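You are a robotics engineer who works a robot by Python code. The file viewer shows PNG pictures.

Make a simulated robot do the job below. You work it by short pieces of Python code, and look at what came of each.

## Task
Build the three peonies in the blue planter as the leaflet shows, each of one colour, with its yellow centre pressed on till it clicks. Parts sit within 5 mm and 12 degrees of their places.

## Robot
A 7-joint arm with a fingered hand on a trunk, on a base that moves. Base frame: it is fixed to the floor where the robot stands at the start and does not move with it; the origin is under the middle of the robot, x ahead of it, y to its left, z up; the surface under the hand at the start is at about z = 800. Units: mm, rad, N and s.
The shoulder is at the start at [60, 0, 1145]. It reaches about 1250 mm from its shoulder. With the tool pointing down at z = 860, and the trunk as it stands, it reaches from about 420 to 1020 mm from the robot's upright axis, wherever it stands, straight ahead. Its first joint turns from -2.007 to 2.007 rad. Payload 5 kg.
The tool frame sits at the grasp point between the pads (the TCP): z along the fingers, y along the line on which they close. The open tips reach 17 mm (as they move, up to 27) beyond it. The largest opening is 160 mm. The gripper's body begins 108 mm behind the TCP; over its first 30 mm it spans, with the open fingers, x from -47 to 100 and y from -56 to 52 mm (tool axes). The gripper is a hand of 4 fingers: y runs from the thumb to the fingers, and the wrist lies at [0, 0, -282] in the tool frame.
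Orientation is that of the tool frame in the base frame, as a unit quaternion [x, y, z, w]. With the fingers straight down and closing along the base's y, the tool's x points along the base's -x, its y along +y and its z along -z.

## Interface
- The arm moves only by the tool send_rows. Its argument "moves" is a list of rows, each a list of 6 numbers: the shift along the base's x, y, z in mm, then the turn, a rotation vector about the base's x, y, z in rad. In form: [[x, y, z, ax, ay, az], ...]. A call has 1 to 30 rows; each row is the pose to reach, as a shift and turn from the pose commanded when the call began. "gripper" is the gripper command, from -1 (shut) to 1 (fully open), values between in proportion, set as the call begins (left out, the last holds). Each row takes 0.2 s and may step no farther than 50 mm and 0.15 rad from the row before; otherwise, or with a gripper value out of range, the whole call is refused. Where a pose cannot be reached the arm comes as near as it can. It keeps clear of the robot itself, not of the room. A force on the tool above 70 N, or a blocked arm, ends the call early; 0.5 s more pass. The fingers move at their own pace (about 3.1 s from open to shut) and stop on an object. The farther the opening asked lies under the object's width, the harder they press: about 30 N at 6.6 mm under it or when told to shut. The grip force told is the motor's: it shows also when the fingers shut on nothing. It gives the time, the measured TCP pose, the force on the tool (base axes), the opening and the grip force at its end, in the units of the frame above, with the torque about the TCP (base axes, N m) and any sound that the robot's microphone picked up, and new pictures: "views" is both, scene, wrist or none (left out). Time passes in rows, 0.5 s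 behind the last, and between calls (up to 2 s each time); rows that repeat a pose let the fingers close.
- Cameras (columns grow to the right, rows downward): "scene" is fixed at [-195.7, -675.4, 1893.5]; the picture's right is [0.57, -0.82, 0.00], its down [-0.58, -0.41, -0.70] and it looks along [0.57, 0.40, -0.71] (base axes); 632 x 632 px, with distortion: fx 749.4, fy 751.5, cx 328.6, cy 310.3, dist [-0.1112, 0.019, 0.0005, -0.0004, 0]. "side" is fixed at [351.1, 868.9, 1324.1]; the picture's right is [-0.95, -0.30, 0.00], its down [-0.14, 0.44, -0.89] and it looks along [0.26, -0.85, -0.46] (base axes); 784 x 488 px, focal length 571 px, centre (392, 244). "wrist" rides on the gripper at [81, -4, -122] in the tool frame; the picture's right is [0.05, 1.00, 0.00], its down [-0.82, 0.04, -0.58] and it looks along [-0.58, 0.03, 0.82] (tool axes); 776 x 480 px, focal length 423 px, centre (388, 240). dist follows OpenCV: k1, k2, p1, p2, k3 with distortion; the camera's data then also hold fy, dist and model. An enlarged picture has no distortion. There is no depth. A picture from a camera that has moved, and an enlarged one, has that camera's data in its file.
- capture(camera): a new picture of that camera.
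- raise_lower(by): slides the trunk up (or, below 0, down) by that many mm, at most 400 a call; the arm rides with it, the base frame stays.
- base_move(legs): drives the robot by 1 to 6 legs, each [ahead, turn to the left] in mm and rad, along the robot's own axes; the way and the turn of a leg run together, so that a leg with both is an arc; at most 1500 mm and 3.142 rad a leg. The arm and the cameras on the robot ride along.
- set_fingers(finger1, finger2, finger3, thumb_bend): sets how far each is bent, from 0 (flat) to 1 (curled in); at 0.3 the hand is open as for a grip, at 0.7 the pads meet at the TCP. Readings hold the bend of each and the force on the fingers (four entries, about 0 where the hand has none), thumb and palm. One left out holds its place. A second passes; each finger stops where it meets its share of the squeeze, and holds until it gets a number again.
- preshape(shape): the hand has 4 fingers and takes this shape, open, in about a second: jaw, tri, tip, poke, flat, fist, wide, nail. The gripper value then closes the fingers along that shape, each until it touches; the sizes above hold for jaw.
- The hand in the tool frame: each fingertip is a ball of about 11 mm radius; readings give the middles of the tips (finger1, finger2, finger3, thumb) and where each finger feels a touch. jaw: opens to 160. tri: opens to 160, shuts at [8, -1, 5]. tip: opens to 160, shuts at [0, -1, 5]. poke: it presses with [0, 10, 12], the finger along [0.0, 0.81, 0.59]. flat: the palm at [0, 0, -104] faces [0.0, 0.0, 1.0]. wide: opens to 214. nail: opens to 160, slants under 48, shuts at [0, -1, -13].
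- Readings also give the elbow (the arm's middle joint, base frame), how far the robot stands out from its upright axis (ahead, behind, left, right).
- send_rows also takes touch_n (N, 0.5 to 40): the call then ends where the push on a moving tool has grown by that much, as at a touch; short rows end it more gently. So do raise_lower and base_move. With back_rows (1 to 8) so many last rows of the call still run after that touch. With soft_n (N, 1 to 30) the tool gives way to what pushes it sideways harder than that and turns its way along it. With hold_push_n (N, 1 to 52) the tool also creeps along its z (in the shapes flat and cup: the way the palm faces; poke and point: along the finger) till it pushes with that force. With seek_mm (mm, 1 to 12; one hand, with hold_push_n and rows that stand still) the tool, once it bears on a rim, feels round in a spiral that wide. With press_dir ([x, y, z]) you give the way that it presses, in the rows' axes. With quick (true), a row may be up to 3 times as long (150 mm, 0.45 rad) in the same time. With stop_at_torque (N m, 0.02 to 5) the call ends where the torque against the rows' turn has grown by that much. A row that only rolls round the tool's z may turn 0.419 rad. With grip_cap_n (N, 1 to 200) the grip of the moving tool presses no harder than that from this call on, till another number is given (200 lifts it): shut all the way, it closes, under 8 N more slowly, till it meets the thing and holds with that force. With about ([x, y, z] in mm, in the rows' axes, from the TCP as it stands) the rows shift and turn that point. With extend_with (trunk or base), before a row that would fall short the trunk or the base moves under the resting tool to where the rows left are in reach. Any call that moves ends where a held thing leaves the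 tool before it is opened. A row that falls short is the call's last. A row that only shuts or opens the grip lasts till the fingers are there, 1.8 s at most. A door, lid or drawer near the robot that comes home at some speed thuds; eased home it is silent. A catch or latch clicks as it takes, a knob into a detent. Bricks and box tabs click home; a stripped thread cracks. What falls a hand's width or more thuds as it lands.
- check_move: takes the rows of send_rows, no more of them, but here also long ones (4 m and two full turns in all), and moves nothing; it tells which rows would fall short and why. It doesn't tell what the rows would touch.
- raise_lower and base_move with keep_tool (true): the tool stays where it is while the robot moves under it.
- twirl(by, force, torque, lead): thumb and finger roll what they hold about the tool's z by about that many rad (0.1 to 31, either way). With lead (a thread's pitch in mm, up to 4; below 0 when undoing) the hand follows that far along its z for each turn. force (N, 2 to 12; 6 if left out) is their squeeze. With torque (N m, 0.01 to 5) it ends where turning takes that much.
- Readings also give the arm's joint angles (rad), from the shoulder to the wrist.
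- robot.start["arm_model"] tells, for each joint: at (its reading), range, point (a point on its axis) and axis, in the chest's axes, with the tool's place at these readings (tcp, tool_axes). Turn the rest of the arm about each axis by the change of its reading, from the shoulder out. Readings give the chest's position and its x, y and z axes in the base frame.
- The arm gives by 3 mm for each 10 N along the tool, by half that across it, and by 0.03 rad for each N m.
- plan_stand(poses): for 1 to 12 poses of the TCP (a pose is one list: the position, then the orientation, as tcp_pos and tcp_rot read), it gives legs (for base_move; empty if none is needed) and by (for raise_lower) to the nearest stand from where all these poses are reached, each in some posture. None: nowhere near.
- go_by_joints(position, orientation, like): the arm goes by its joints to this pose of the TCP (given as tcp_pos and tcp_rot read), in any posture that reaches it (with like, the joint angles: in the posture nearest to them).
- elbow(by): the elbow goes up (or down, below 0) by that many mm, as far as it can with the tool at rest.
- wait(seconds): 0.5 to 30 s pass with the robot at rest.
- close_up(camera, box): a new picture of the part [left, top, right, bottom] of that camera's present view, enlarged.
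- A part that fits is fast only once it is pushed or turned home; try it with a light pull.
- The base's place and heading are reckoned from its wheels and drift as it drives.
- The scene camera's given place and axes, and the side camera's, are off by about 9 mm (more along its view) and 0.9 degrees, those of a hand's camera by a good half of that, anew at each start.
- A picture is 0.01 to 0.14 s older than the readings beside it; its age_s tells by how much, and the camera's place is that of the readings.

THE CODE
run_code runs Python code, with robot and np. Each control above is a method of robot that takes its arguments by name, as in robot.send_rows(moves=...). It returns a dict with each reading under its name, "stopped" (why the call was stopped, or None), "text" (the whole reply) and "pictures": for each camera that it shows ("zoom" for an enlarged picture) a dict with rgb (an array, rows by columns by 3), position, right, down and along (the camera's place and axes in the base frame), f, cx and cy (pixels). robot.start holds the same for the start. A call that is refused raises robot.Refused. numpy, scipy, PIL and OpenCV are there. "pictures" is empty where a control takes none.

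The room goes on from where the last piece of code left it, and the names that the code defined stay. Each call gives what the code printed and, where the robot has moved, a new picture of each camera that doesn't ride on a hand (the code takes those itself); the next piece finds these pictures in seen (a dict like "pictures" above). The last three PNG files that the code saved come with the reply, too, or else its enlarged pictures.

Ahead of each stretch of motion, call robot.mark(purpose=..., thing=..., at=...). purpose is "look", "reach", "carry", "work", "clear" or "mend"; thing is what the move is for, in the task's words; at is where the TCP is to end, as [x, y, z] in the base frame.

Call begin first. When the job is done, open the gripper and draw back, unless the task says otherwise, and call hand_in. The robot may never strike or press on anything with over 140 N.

Request:
begin()

```text
The code runs in /workdir/runs/start0.
clock: 0.0
tcp_pos: [577.8, -274.0, 1071.3]
tcp_rot: [0.0, 1.0, 0.0, -0.001]
contact_force: [0.6, -0.5, -0.5]
wrist_torque: [-0.01, -0.01, 0.03]
gripper_width: 160.2
gripper_force: 0.0
shape: jaw
bend: [0.3, 0.3, 0.3, 0.3]
finger forces: [0.0, 0.1, 0.0, 0.1, 0.0, 0.0]
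fingertips: [[30.0, 89.5, 7.5], [0.5, 90.2, 6.7], [-30.5, 90.9, 6.9], [-0.2, -91.9, 4.4]]
joint angles: [0.876, 0.311, 0.442, 1.958, -0.164, 0.895, -1.922]
elbow: [193.9, -132.7, 1607.8]
trunk travel left (down, up): [-500.0, 490.0]
robot x, y, heading: [-1.8, 3.4, 0.002]
stands out: [643.0, 309.0, 349.0, 383.0]
chest position: [16.4, -0.6, 1148.1]
chest axes: [[0.9999, 0.0, -0.0142], [0.0, 1.0, 0.0], [0.0142, 0.0, 0.9999]]
at 0 s; pictures: scene, side
```

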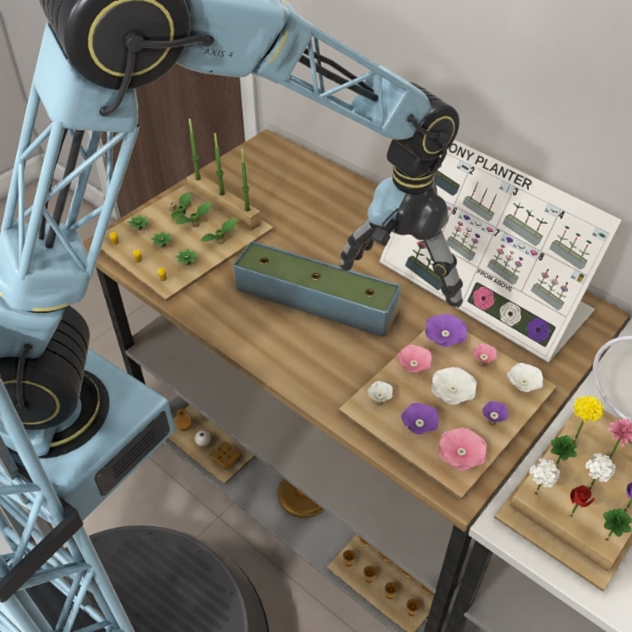

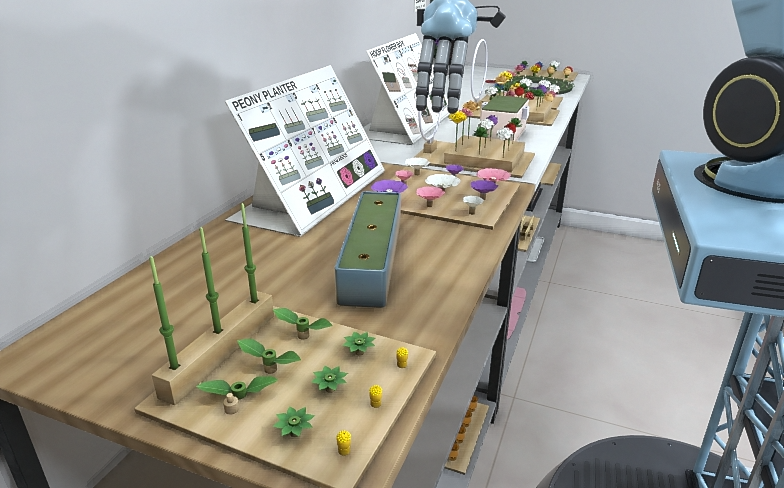

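```python
from PIL import Image
import cv2, pickle
def save(p,name,scale=1):
    im=Image.fromarray(np.asarray(p['rgb']).astype(np.uint8))
    if scale!=1: im=im.resize((int(im.width*scale),int(im.height*scale)),Image.LANCZOS)
    im.save(name)
def zoom(cam,box,name=None):
    r=robot.close_up(camera=cam,box=box)
    p=r['pictures']['zoom']
    if name: save(p,name)
    return p
print(robot.start.keys())
for k,v in robot.start['pictures'].items():
    print(k,{a:(b if a!='rgb' else b.shape) for a,b in v.items()})
print(robot.start['arm_model'])
z1=zoom('scene',[380,135,630,365],'z1.png')
z2=zoom('side',[220,55,390,240],'z2.png')
w=robot.capture(camera='wrist')['pictures']['wrist']; save(w,'w0.png')
print({a:(b if a!='rgb' else b.shape) for a,b in z1.items()})
print({a:(b if a!='rgb' else b.shape) for a,b in w.items()})
```

```text
dict_keys(['stopped', 'text', 'clock', 'tcp_pos', 'tcp_rot', 'contact_force', 'wrist_torque', 'gripper_width', 'gripper_force', 'shape', 'bend', 'finger forces', 'fingertips', 'joint angles', 'elbow', 'trunk travel left (down, up)', 'robot x, y, heading', 'stands out', 'chest position', 'chest axes', 'pictures', 'arm_model'])
scene {'position': array([-195.7, -675.4, 1893.5]), 'right': array([ 0.5743, -0.8186,  0.    ]), 'down': array([-0.5829, -0.4089, -0.7021]), 'along': array([ 0.5748,  0.4033, -0.712 ]), 'f': 749.4, 'cx': 328.6, 'cy': 310.3, 'fy': 751.5, 'dist': array([-0.1112,  0.019 ,  0.0005, -0.0004,  0.    ]), 'model': 'radial', 'age_s': 0.098, 'rgb': (632, 632, 3)}
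wrist {'position': array([ 496.1, -279. , 1194.2]), 'right': array([-0.0498,  0.9988, -0.0011]), 'down': array([0.817 , 0.0413, 0.5752]), 'along': array([ 0.5745,  0.0277, -0.818 ]), 'f': 423.1, 'cx': 388.0, 'cy': 240.0, 'age_s': 0.115, 'rgb': (480, 776, 3)}
side {'position': array([ 351.1,  868.9, 1324.1]), 'right': array([-0.9546, -0.298 ,  0.    ]), 'down': array([-0.1371,  0.4391, -0.8879]), 'along': array([ 0.2646, -0.8476, -0.46  ]), 'f': 570.8, 'cx': 392.0, 'cy': 244.0, 'age_s': 0.109, 'rgb': (488, 784, 3)}
{'at': [0.87546, 0.31102, 0.44087, 1.95861, -0.16319, 0.89466, -1.92213], 'range': [[-1.95477, 1.95477], [-0.31416, 2.70526], [-2.56563, 2.56563], [0.03491, 2.56563], [-2.86234, 2.86234], [-2.00713, 2.00713], [-3.00197, 3.00197]], 'point': [[45.2, 0.1, -102.2], [43.8, 0.1, -2.2], [71.1, -35.1, 140.8], [173.0, -134.0, 463.0], [305.2, -189.5, 407.6], [539.7, -274.1, 217.8], [541.6, -274.3, 147.8]], 'axis': [[0.0142, 0.0, -0.9999], [0.7678, 0.6407, 0.0109], [0.1825, -0.2349, 0.9547], [0.4322, 0.8914, 0.1367], [0.7486, -0.2701, -0.6056], [0.3447, 0.9387, 0.0075], [0.0267, -0.0018, -0.9996]], 'slides': [False, False, False, False, False, False, False], 'tcp': [547.2, -274.6, -63.8], 'tool_axes': [[-0.9996, 0.0007, -0.0267], [0.0007, 1.0, -0.0018], [0.0267, -0.0018, -0.9996]]}
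{'position': array([-195.7, -675.4, 1893.5]), 'right': array([ 0.5743, -0.8186,  0.    ]), 'down': array([-0.5829, -0.4089, -0.7021]), 'along': array([ 0.5748,  0.4033, -0.712 ]), 'f': 1838.2, 'cx': -126.4, 'cy': 467.7, 'age_s': 0.098, 'rgb': (632, 632, 3)}
{'position': array([ 496.1, -279. , 1194.2]), 'right': array([-0.0498,  0.9988, -0.0011]), 'down': array([0.817 , 0.0413, 0.5752]), 'along': array([ 0.5745,  0.0277, -0.818 ]), 'f': 423.1, 'cx': 388.0, 'cy': 240.0, 'age_s': 0.115, 'rgb': (480, 776, 3)}
at 0 s; pictures: z1.png, z2.png, w0.png
```

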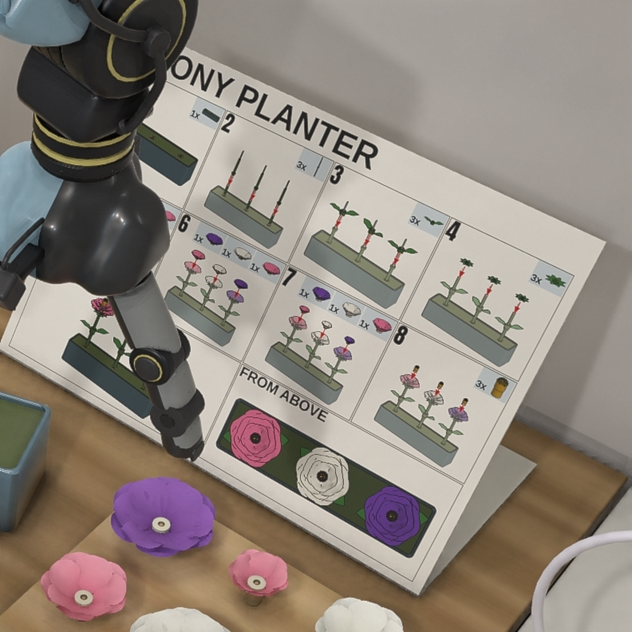

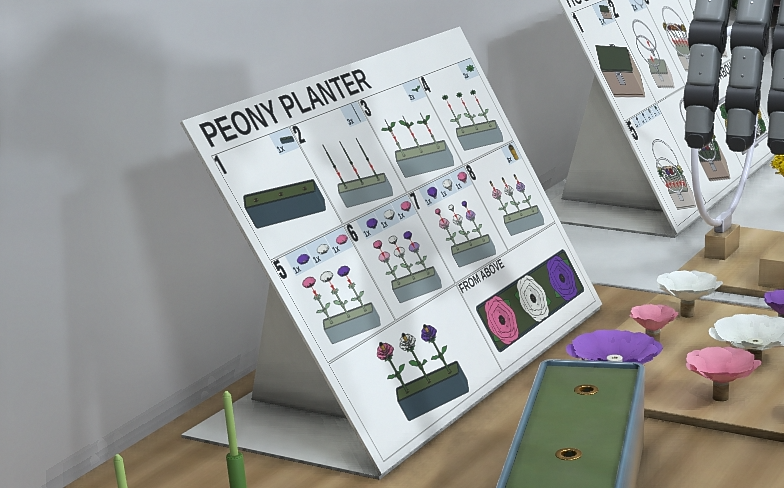

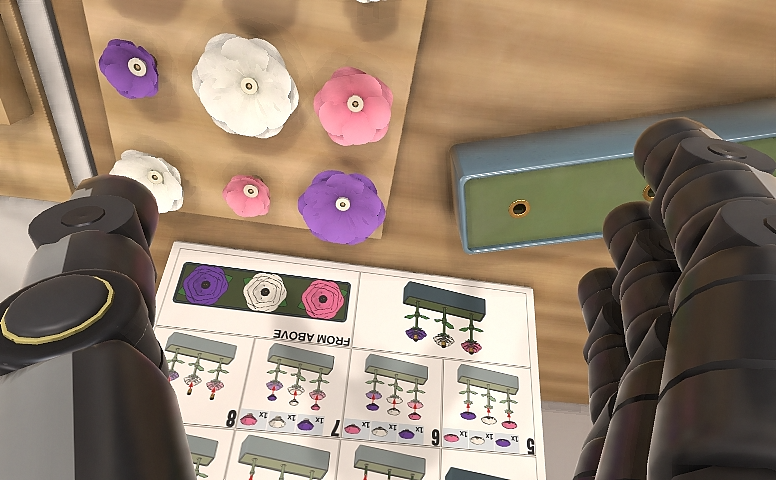

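```python
def zr(cam,box,name):
    p=zoom(cam,box)
    im=Image.fromarray(p['rgb'])
    if cam=='wrist': im=im.rotate(180)
    im.save(name); return p
zr('wrist',[160,250,360,350],'z1.png')
zr('wrist',[350,265,545,385],'z2.png')
zr('wrist',[335,345,545,480],'z3.png')
```

```text
at 0 s; pictures: z1.png, z2.png, z3.png
```

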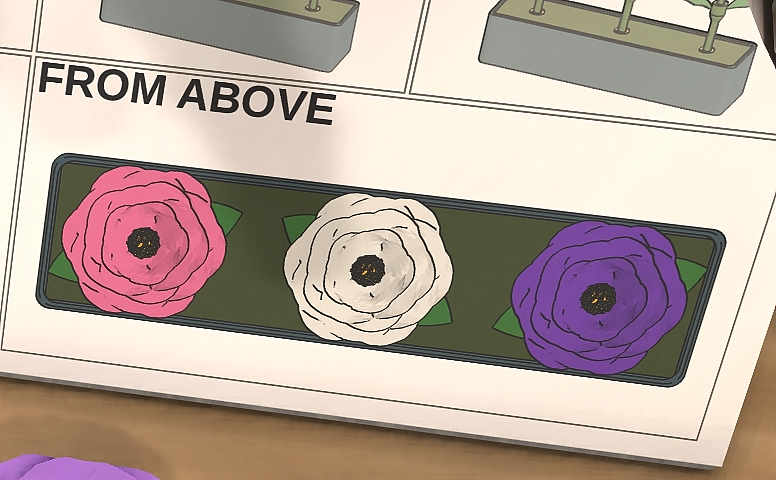

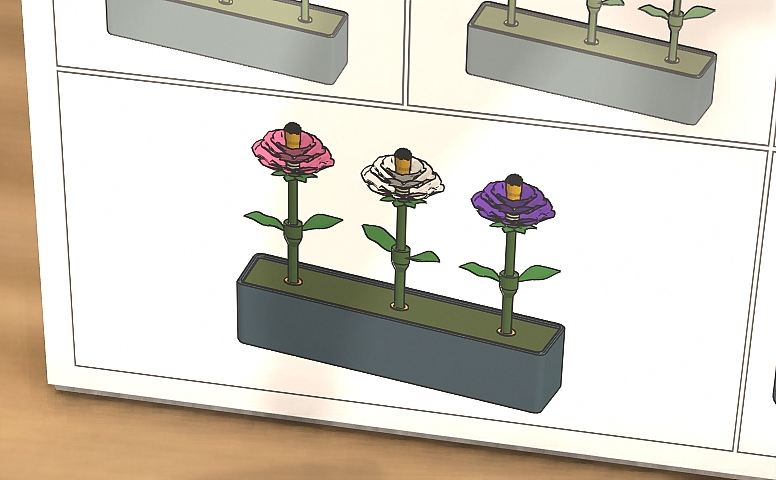

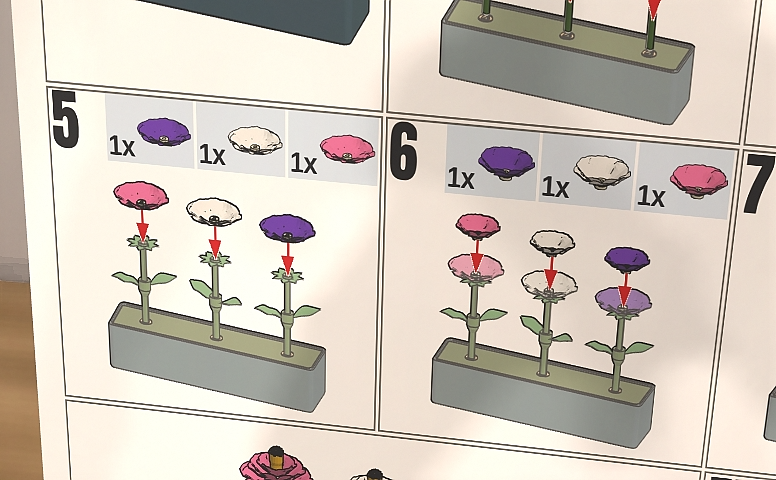

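```python
zr('scene',[455,165,560,270],'z1.png')
zr('scene',[520,200,615,295],'z2.png')
zr('scene',[465,265,565,365],'z3.png')
```

```text
at 0 s; pictures: z1.png, z2.png, z3.png
```

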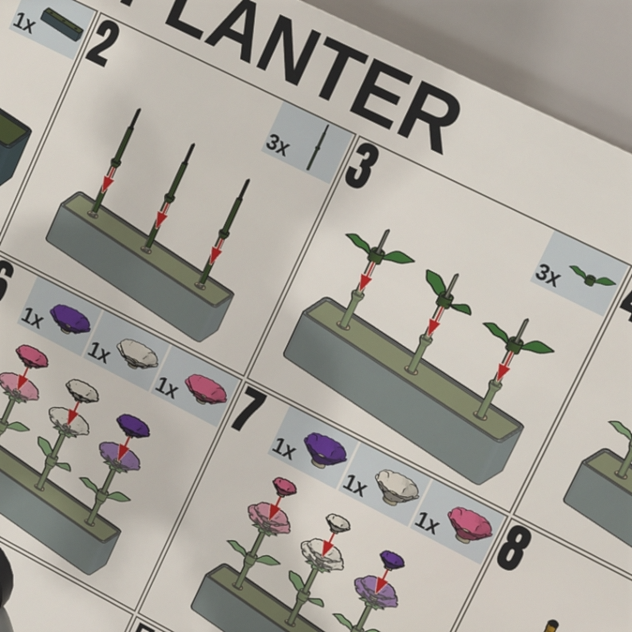

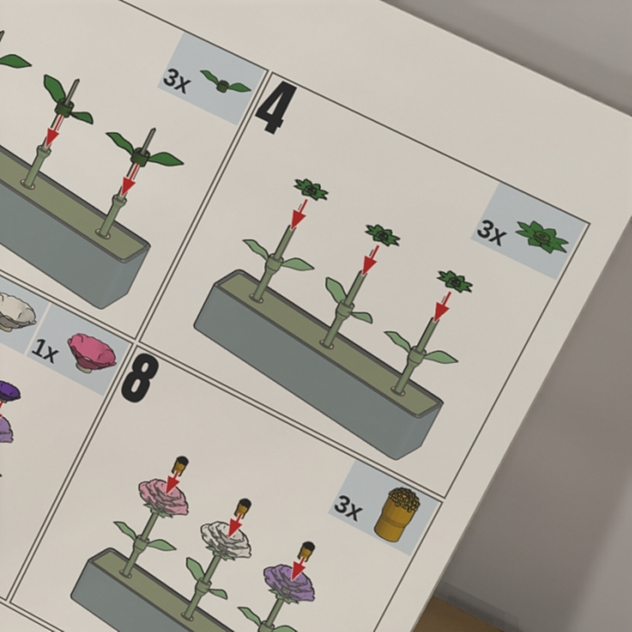

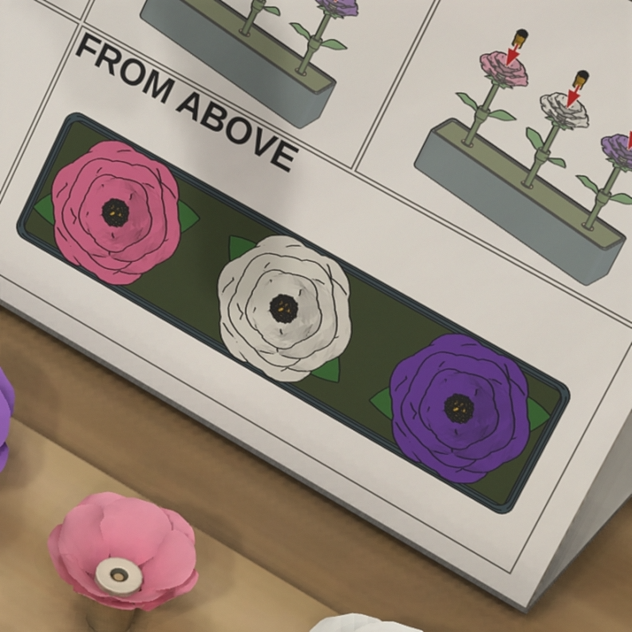

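```python
zr('side',[130,190,300,420],'z1.png')
zr('side',[190,300,330,440],'z2.png')
zr('side',[270,320,430,470],'z3.png')
```

```text
at 0 s; pictures: z1.png, z2.png, z3.png
```

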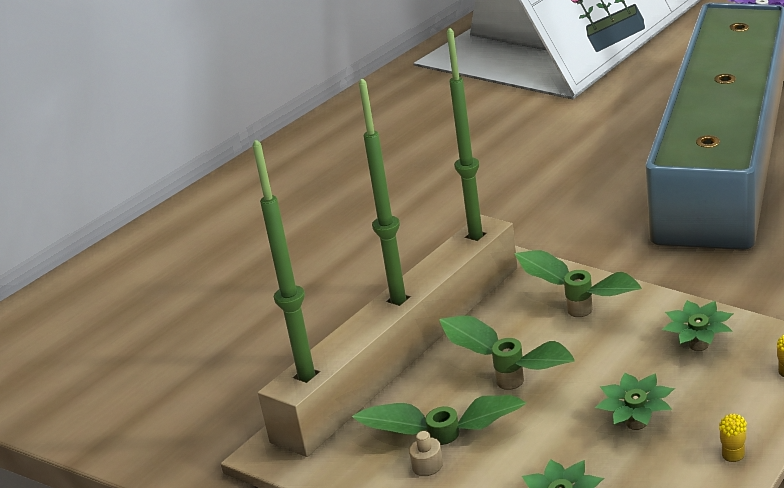

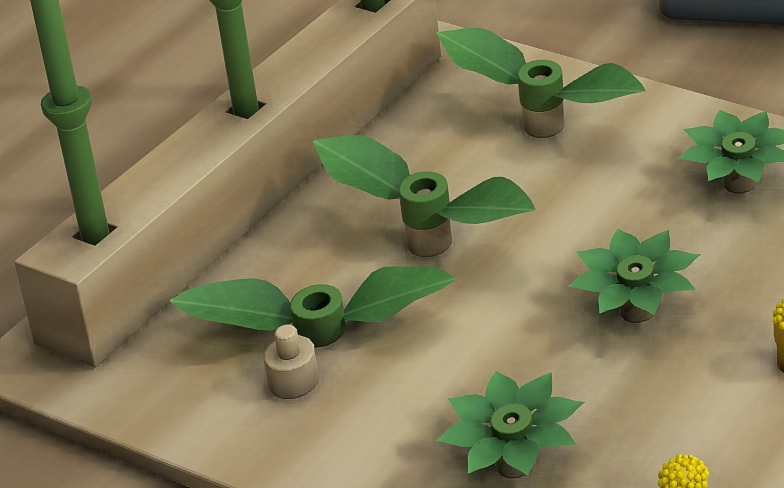

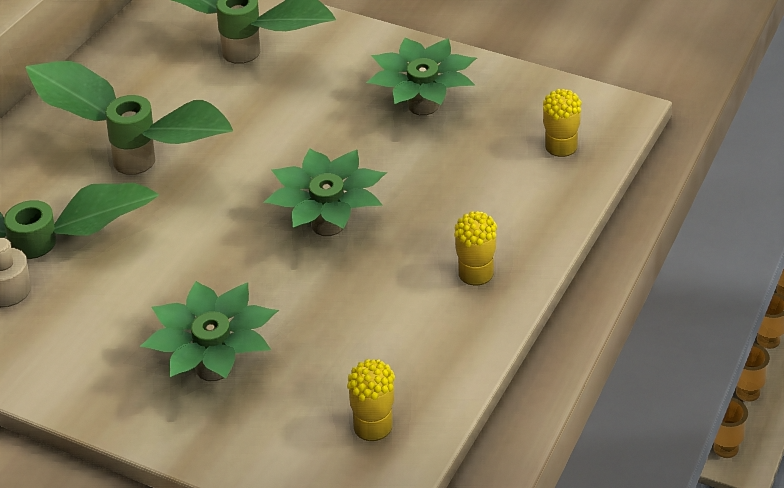

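```python
zr('side',[365,145,515,230],'z1.png')
zr('scene',[355,300,555,500],'z2.png')
zr('scene',[95,110,275,300],'z3.png')
```

```text
at 0 s; pictures: z1.png, z2.png, z3.png
```

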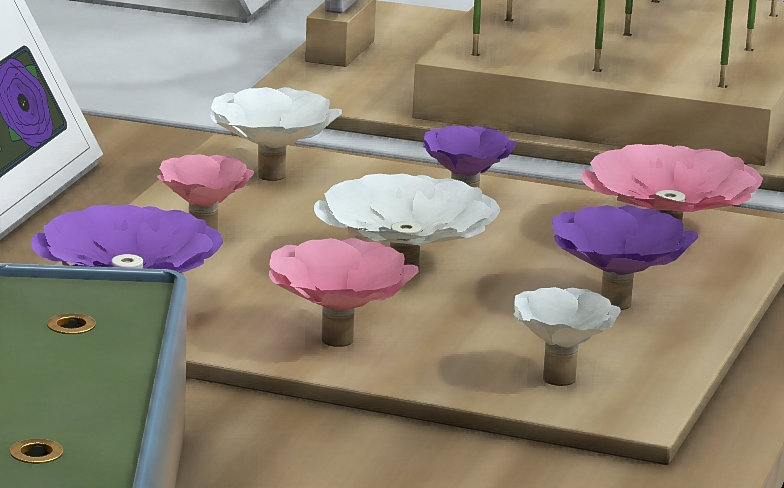

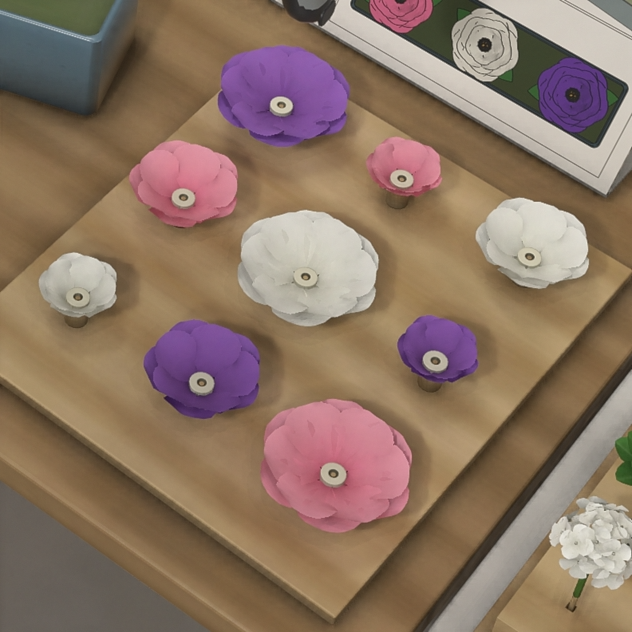

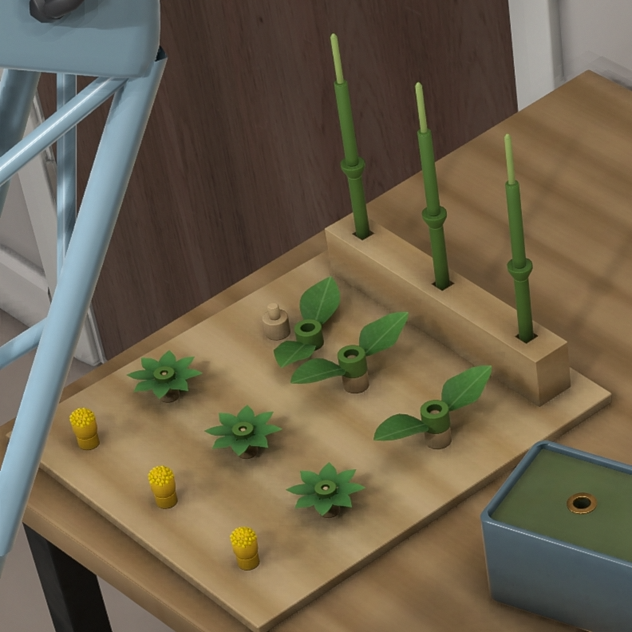

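```python
from PIL import ImageDraw
Z={}
def zg(cam,box,key,name,grid=50,scale=1.5):
    p=zoom(cam,box); Z[key]=p
    im=Image.fromarray(p['rgb']).resize((int(p['rgb'].shape[1]*scale),int(p['rgb'].shape[0]*scale)),Image.BICUBIC)
    im.save(name); return p
def nrm(p,u,v):
    return np.array([(u-p['cx'])/p['f'],(v-p['cy'])/p.get('fy',p['f'])])
def axes(p):
    R=np.array([p['right'],p['down'],p['along']],float)
    U,S,Vt=np.linalg.svd(R); return U@Vt
def ray(p,u,v):
    n=nrm(p,u,v); d=axes(p).T@np.array([n[0],n[1],1]); return np.array(p['position'],float),d/np.linalg.norm(d)
def proj(p,P):
    d=(np.atleast_2d(P)-p['position'])@axes(p).T
    return np.squeeze(np.stack([p['cx']+p['f']*d[:,0]/d[:,2],p['cy']+p.get('fy',p['f'])*d[:,1]/d[:,2]],1))
def tri(rays):
    A=np.zeros((3,3));b=np.zeros(3)
    for o,d in rays:
        M=np.eye(3)-np.outer(d,d);A+=M;b+=M@o
    P=np.linalg.solve(A,b)
    return P,[np.linalg.norm((np.eye(3)-np.outer(d,d))@(P-o)) for o,d in rays]
def onz(p,u,v,z):
    o,d=ray(p,u,v); return o+d*(z-o[2])/d[2]
zg('scene',[165,112,270,217],'sc_stem','z1.png',scale=1)
zg('scene',[100,190,205,295],'sc_a','z2.png',scale=1)
zg('scene',[165,170,275,280],'sc_b','z3.png',scale=1)
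```

```text
at 0 s; pictures: z1.png, z2.png, z3.png
```

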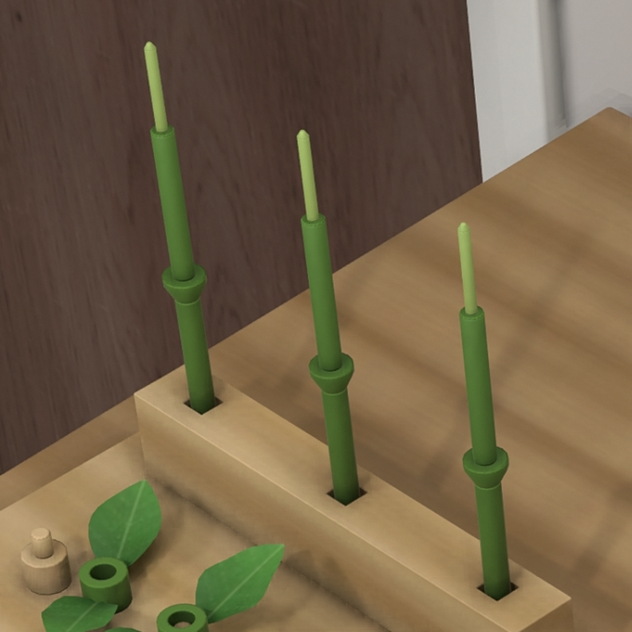

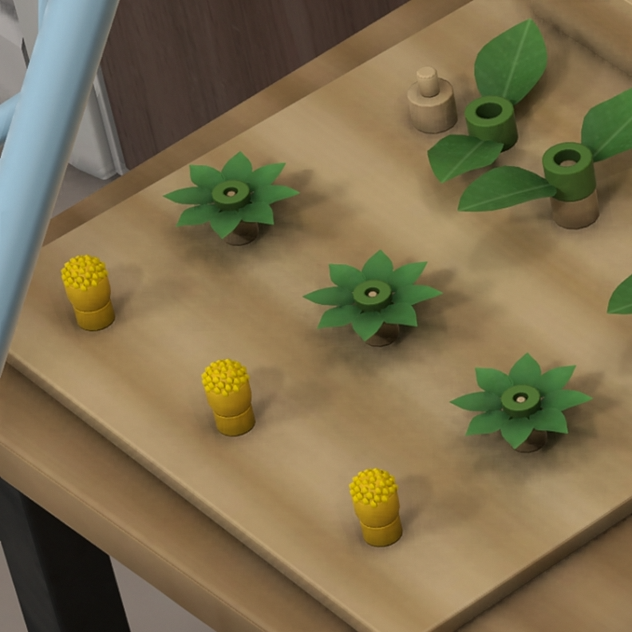

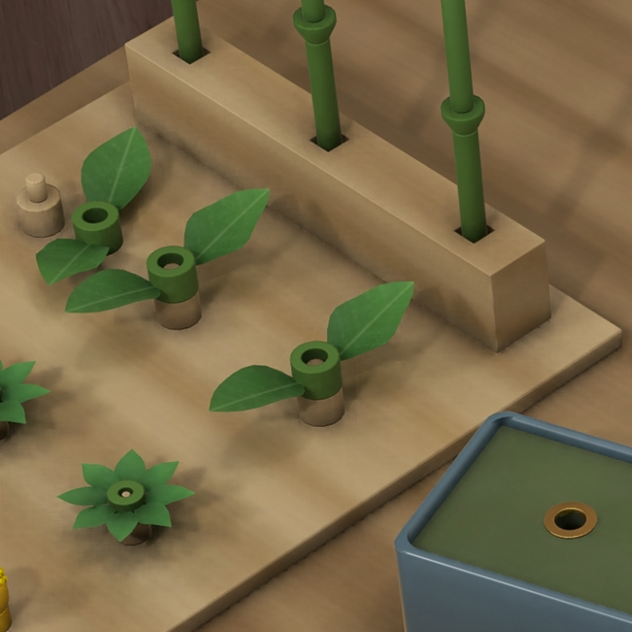

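```python
zg('scene',[225,200,405,380],'sc_pl','z1.png',scale=1)
zg('side',[300,185,440,272],'si_pl','z2.png',scale=1)
zg('side',[135,195,275,282],'si_stemtop','z3.png',scale=1)
```

```text
at 0 s; pictures: z1.png, z2.png, z3.png
```

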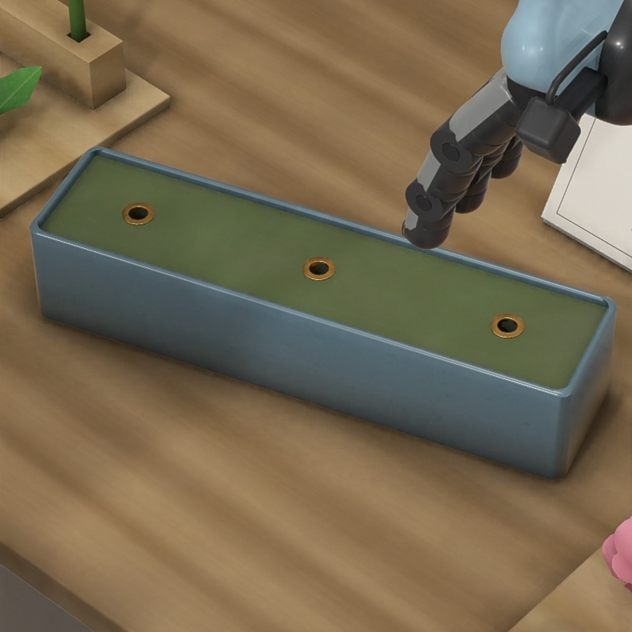

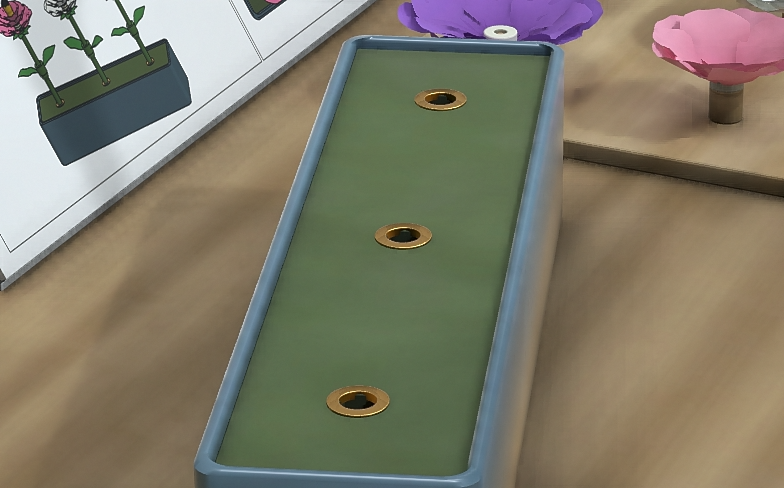

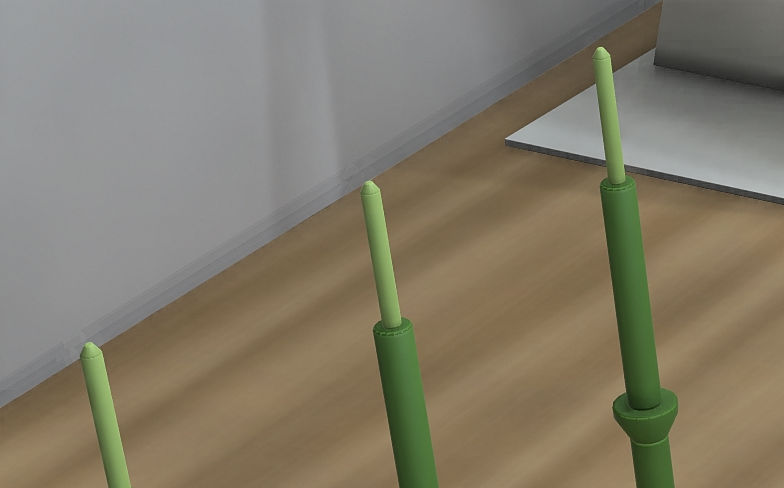

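```python
zg('side',[135,315,295,420],'si_a','z1.png',scale=1)
zg('side',[265,385,395,466],'si_b','z2.png',scale=1)
zg('side',[280,305,445,410],'si_c','z3.png',scale=1)
```

```text
at 0 s; pictures: z1.png, z2.png, z3.png
```

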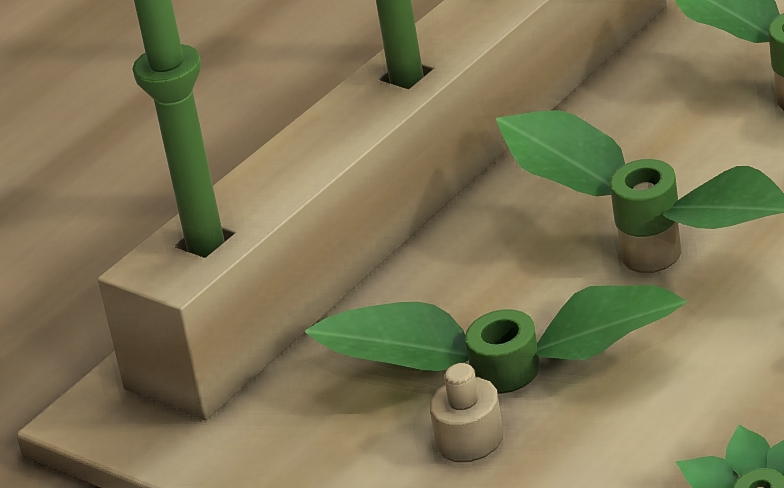

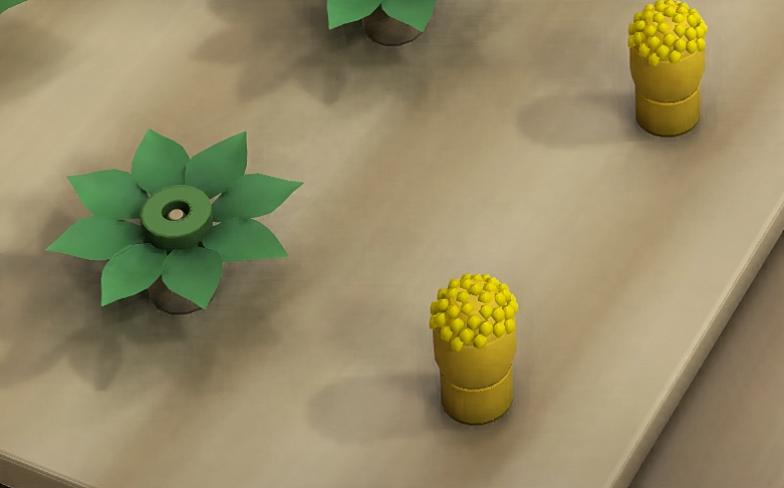

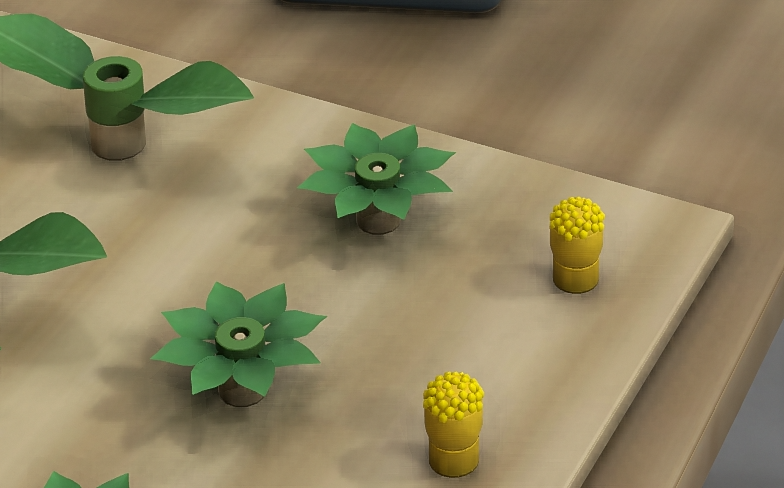

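```python
zg('wrist',[90,20,310,160],'w_a','z1.png',scale=1)
zg('wrist',[215,60,455,250],'w_b','z2.png',scale=1)
zg('wrist',[440,120,680,270],'w_c','z3.png',scale=1)
```

```text
at 0 s; pictures: z1.png, z2.png, z3.png
```

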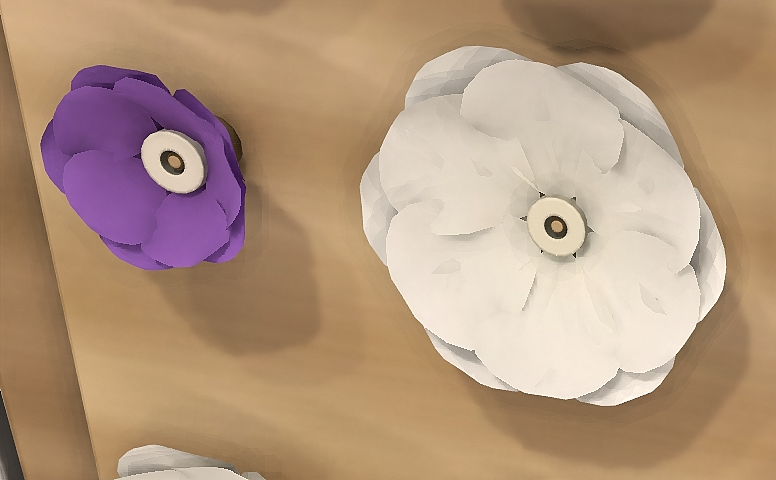

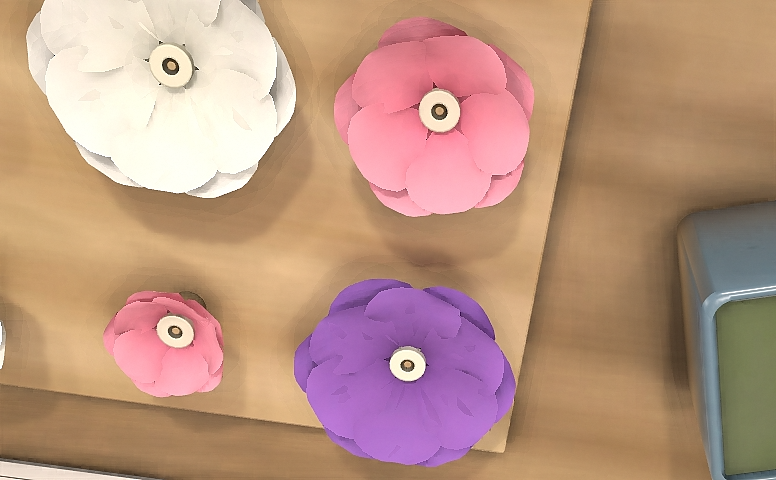

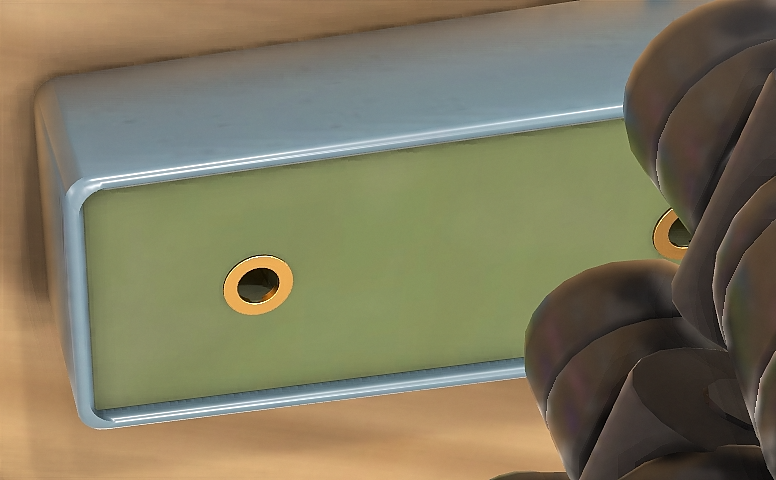

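```python
zg('scene',[390,305,510,425],'sc_p1','z1.png',scale=1)
zg('scene',[360,370,500,510],'sc_p2','z2.png',scale=1)
zg('scene',[460,330,570,440],'sc_p3','z3.png',scale=1)
```

```text
at 0 s; pictures: z1.png, z2.png, z3.png
```

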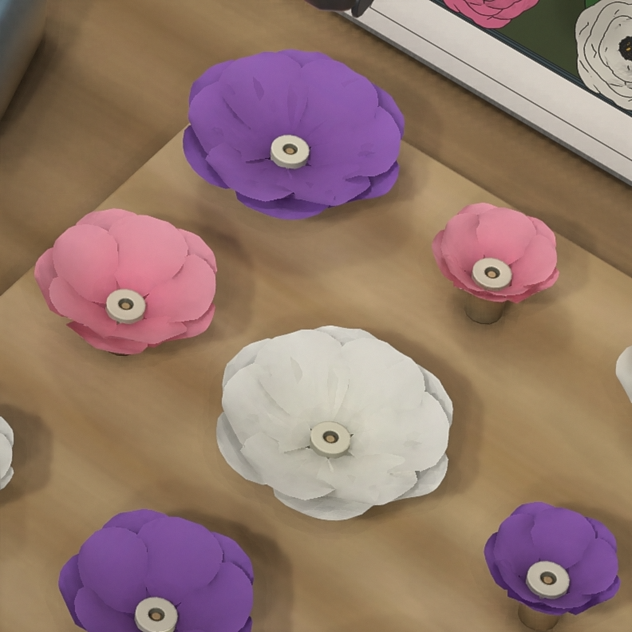

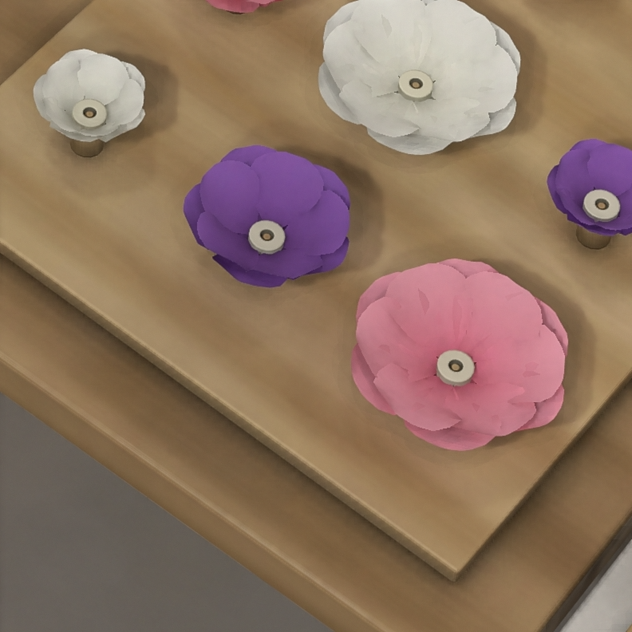

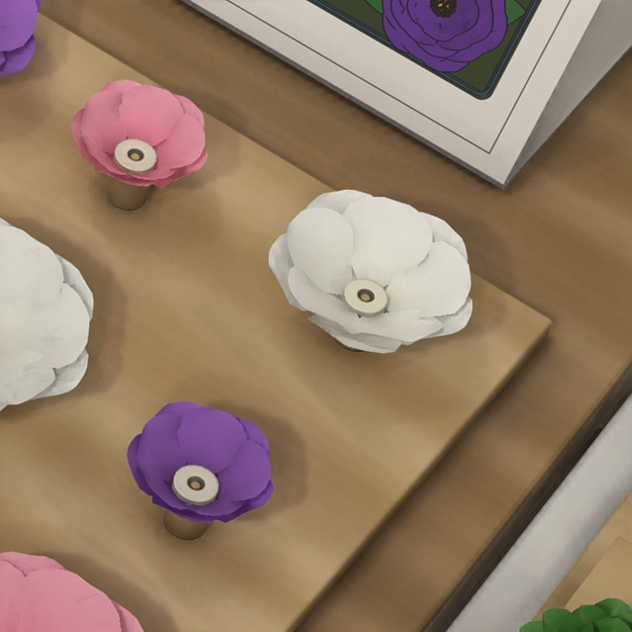

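```python
zg('side',[368,148,518,232],'si_p','z1.png',scale=1)
zg('side',[370,0,560,120],'si_h','z2.png',scale=1)
zg('scene',[325,165,485,325],'sc_h','z3.png',scale=1)
```

```text
at 0 s; pictures: z1.png, z2.png, z3.png
```

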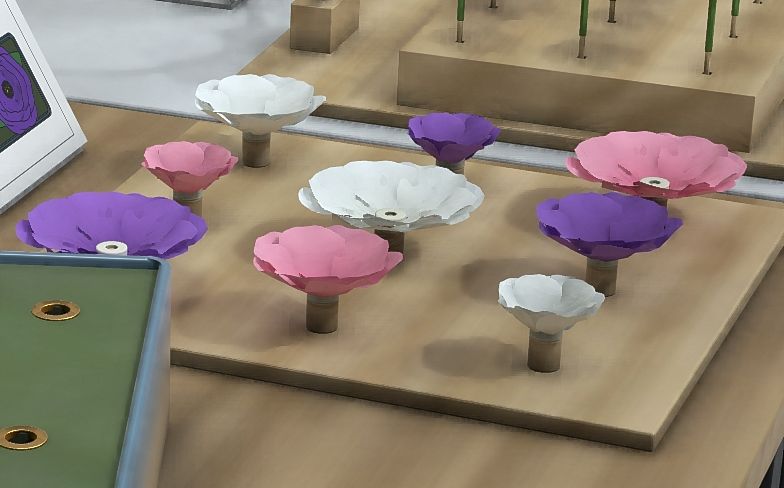

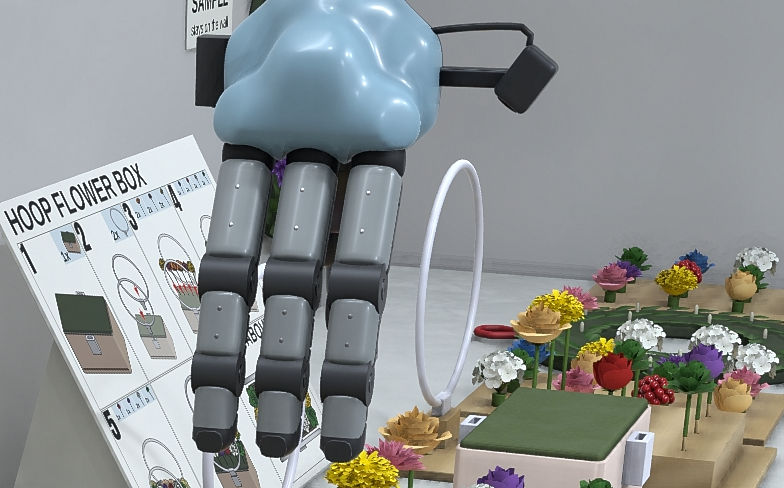

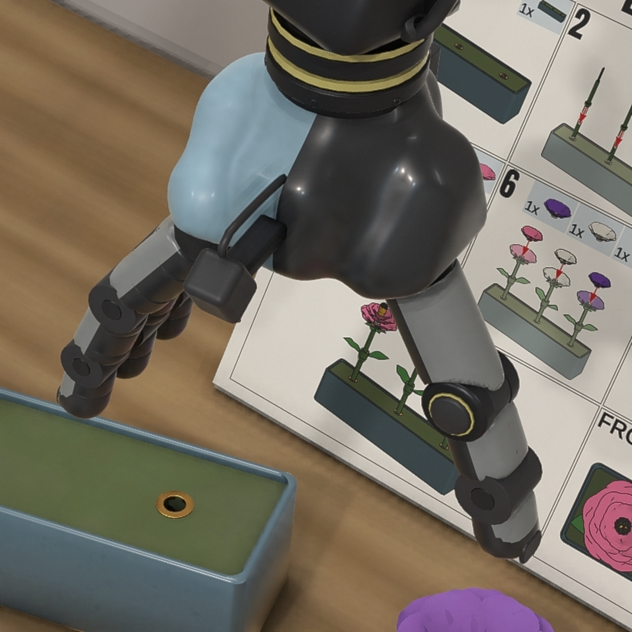

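```python
from scipy.optimize import least_squares
from scipy.spatial.transform import Rotation as Rot
OBS=[]
def ob(key,s=1.0,**kw):
    for n,(u,v) in kw.items(): OBS.append((key,n,u,v,s))
ob('sc_stem',S1t=(150.5,42),S2t=(303,130),S3t=(463.5,223),S1b=(202,403.5),S2b=(346.5,494),S3b=(497,590),B1=(135,395),peg=(41,533),L1=(104,572))
ob('sc_a',K1=(231,192),K2=(372,293),K3=(521,398),peg=(427,73),L1=(490,110),L2=(568,157),L1a=(530,20),L1b=(442,182),L2b=(458,210))
ob('sc_b',L1=(95,215),L2=(171,260),L3=(316,355),K3=(126,493),H1=(570.5,520),L1a=(135,128),L1b=(50,284),L2a=(269,189),L2b=(66,311),L3a=(414,282),L3b=(210,410))
ob('sc_pl',H1=(138,213.5),H2=(319,268.5),H3=(507.5,326))
ob('si_pl',H3=(440.5,99.5),H2=(403,235.5),H1=(358,401),VL=(500.5,32))
ob('si_stemtop',S1t=(91,343),S2t=(369,181.5),S3t=(601,47.5))
ob('si_a',S1b=(206,242),S2b=(406,73),L1=(501,330),peg=(460,372),L2=(643,178),L1a=(306,331),L1b=(686,300),L2a=(497,118),B1=(182,309))
ob('si_b',K1=(176,210))
ob('si_c',L3=(113,73),L3b=(253,97),L2b=(106,256),K3=(377.5,166.5),K2=(240,333.5))
ob('w_a',VS=(173,161.5),WL=(556.5,226))
ob('w_b',WL=(171,65.5),PM=(439.5,110.5),PS=(175,330.5),VL=(407.5,364.5))
ob('w_c',H3=(258.5,285))
ob('sc_p1',VL=(290,149.5),PM=(125.5,304),PS=(492,272),WL=(330.5,437.5),VS=(548,578),VM=(156,614))
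ob('sc_p2',WS=(89,112),WL=(415.5,83),VM=(266.5,235),VS=(601.5,204),PL=(456,366))
ob('sc_p3',PS=(135,155),WM=(366,295.5),VS=(196,483.5))
ob('si_p',VL=(112,246.5),WL=(391,213.5),PL=(655,181.5))
def camof(key): return {'sc':'scene','si':'side','w':'wrist'}[key.split('_')[0]]
def Rtool(r): return Rot.from_quat(r['tcp_rot']).as_matrix()
def tipsW(r): return np.array(r['tcp_pos'])+np.array(r['fingertips'])@Rtool(r).T
T0=tipsW(robot.start); print(T0)
KNOWN={'f1_0':(T0[0],1.0),'f2_0':(T0[1],1.0),'f3_0':(T0[2],1.0),'th_0':(T0[3],1.0)}
ob('si_h',s=6,f1_0=(343,438),f2_0=(278,435),f3_0=(214,433))
ob('sc_h',s=5,f1_0=(84,393),th_0=(510,535))
SAMEZ=[(['H1','H2','H3'],.1),(['K1','K2','K3'],.1),(['S1t','S2t','S3t'],.1),(['S1b','S2b','S3b','B1'],.3),(['L2','L3'],.1),(['VL','WL','PL'],.1),(['VM','WM','PM'],.1),(['VS','WS','PS'],.1),(['L2a','L2b','L3a','L3b'],.4),(['L1a','L1b'],.5)]
CAM={c:np.zeros(6) for c in ['scene','side','wrist']}
PTS={}
def corr(p,cam,e=None):
    e=CAM[cam] if e is None else e
    A=axes(p); q=dict(p)
    q['position']=np.array(p['position'])+A.T@e[:3]
    A2=Rot.from_rotvec(e[3:]).as_matrix().T@A
    q['right'],q['down'],q['along']=A2
    return q
def C(key): return corr(Z[key],camof(key))
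EXTRA=[]
WP={}
def BA(verbose=True):
    names=sorted({o[1] for o in OBS})
    for n in names:
        if n not in PTS:
            rs=[ray(C(o[0]),o[2],o[3]) for o in OBS if o[1]==n]
            cs={tuple(np.round(r[0])) for r in rs}
            if n in KNOWN: PTS[n]=np.array(KNOWN[n][0])
            elif len(cs)>1: PTS[n]=tri(rs)[0]
            else: o,d=rs[0]; PTS[n]=o+d*(830-o[2])/d[2]
    cams=['scene','side','wrist']
    wposes=sorted({tuple(np.round(Z[o[0]]['position'],1)) for o in OBS if camof(o[0])=='wrist'})
    nw=len(wposes)
    x0=np.concatenate([CAM[c] for c in cams]+[np.zeros(6*nw)]+[PTS[n] for n in names])
    keys=sorted({o[0] for o in OBS})
    byk={k:[o for o in OBS if o[0]==k] for k in keys}
    idx={n:i for i,n in enumerate(names)}
    def res(x,split=False):
        E={c:x[6*i:6*i+6] for i,c in enumerate(cams)}
        W=x[18:18+6*nw].reshape(-1,6)
        P=x[18+6*nw:].reshape(-1,3); r=[];lab=[]
        for k in keys:
            c=camof(k); e=E[c]
            if c=='wrist': e=e+W[wposes.index(tuple(np.round(Z[k]['position'],1)))]
            q=corr(Z[k],c,e); oo=byk[k]
            uv=np.atleast_2d(proj(q,P[[idx[o[1]] for o in oo]]))
            d=(uv-np.array([o[2:4] for o in oo]))/np.array([o[4] for o in oo])[:,None]
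            r.append(d.ravel()); lab+=[(k,o[1],dd*o[4]) for o,dd in zip(oo,d)]
        for c in cams:
            s=0.55 if c=='wrist' else 1
            r.append(E[c]/(s*np.array([5,5,8,.009,.009,.009])))
        r.append((W/np.array([.3,.3,.3,.001,.001,.001])).ravel())
        for n,(p,s) in KNOWN.items():
            if n in idx: r.append((P[idx[n]]-p)/s)
        for g,s in SAMEZ:
            z=np.array([P[idx[n],2] for n in g if n in idx])
            if len(z): r.append((z-z.mean())/s)
        for f in EXTRA: r.append(np.atleast_1d(f(lambda n:P[idx[n]])))
        r.append((P[:,2]-830)/1000)
        if split: return lab
        return np.concatenate(r)
    s=least_squares(res,x0,x_scale='jac',loss='soft_l1',f_scale=2.0)
    x=s.x
    cov=np.linalg.pinv(s.jac.T@s.jac); sd=np.sqrt(np.diag(cov))
    for i,c in enumerate(cams): CAM[c]=x[6*i:6*i+6]
    for i,wp in enumerate(wposes): WP[wp]=x[18+6*i:24+6*i]
    for n in names: PTS[n]=x[18+6*nw+3*idx[n]:][:3].copy()
    print('cost',s.cost)
    for i,c in enumerate(cams): print(c,np.round(CAM[c][:3],1),np.round(np.degrees(CAM[c][3:]),2),'sd',np.round(sd[6*i:6*i+3],1),np.round(np.degrees(sd[6*i+3:6*i+6]),2))
    if verbose:
        for n in names: print(n,np.round(PTS[n],1),np.round(sd[18+6*nw+3*idx[n]:][:3],1))
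    for k,n,d in res(x,True):
        if np.abs(d).max()>2: print('  res',k,n,np.round(d,1))
np.set_printoptions(suppress=True,linewidth=150)
BA()
```

```text
[[ 547.78506001 -184.5        1063.86001494]
 [ 577.28660101 -183.8        1064.6010134 ]
 [ 608.28613901 -183.1        1064.33901386]
 [ 577.99119961 -365.9        1066.8996088 ]]
cost 14.206867564938916
scene [-4.4  4.3 -4.2] [-0.84  0.01 -0.37] sd [3.6 2.9 5.8] [0.12 0.16 0.15]
side [ 2.5 -6.8  2.9] [-0.02  0.53  0.01] sd [3.6 2.6 5.5] [0.09 0.17 0.13]
wrist [2.7 0.1 3.9] [ 0.03  0.19 -0.1 ] sd [2.  1.7 1.8] [0.22 0.25 0.17]
B1 [771.8 415.7 850.4] [2.4 3.7 1.9]
H1 [636.8  73.4 870.2] [1.6 2.2 1.7]
H2 [660.4 -38.5 870.2] [1.5 2.  1.7]
H3 [ 683.8 -150.1  870.2] [1.5 1.8 1.7]
K1 [606.  412.6 831.6] [2.2 3.6 1.9]
K2 [595.  328.9 831.5] [2.1 3.2 1.9]
K3 [584.2 245.  831.5] [1.9 2.9 1.9]
L1 [704.  373.7 825.4] [2.2 3.5 2. ]
L1a [751.1 394.9 830.5] [2.4 3.6 2. ]
L1b [657.1 353.  830.9] [2.2 3.3 1.9]
L2 [688.7 316.8 839.1] [2.1 3.2 1.9]
L2a [739.7 310.4 844.7] [2.2 3.2 1.9]
L2b [637.6 323.5 844.7] [2.1 3.2 1.9]
L3 [677.9 233.1 839.1] [1.9 2.9 1.9]
L3a [728.9 226.4 844.7] [2.1 2.9 1.9]
L3b [626.8 239.7 844.7] [1.9 2.9 1.9]
PL [ 492.  -462.   832.2] [1.7 1.9 1.9]
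PM [ 610.8 -297.6  832.5] [1.6 1.6 2.2]
PS [ 699.2 -396.6  832.6] [1.9 1.9 2. ]
S1b [782.6 390.3 850.5] [2.4 3.6 1.9]
S1t [ 783.   389.4 1012. ] [2.4 3.5 1.5]
S2b [772.2 306.1 850.7] [2.2 3.2 1.9]
S2t [ 772.2  306.  1012. ] [2.2 3.2 1.5]
S3b [760.3 222.  850.5] [2.1 2.9 1.9]
S3t [ 761.2  222.2 1012. ] [2.  2.8 1.5]
VL [ 709.7 -308.9  832.2] [1.7 1.7 1.9]
VM [ 502.1 -374.   832.5] [1.7 1.7 2.2]
VS [ 590.6 -473.   832.5] [1.7 2.  2. ]
WL [ 600.8 -385.3  832.2] [1.6 1.7 1.9]
WM [ 689.3 -484.3  832.5] [2.2 2.1 2.2]
WS [ 512.3 -286.2  832.5] [1.5 1.7 2. ]
f1_0 [ 547.9 -184.3 1064.2] [0.9 1.  1. ]
f2_0 [ 577.4 -183.8 1064.6] [1. 1. 1.]
f3_0 [ 608.3 -183.1 1064.3] [1. 1. 1.]
peg [699.5 400.4 834.5] [2.3 3.6 2. ]
th_0 [ 577.9 -366.3 1066.6] [1. 1. 1.]
  res sc_h f1_0 [1.4 2.3]
  res sc_h th_0 [-2.8 -4.3]
  res si_h f1_0 [0.6 3.1]
  res si_h f2_0 [2.3 0.5]
at 0 s; pictures: none, as the robot has not moved
```

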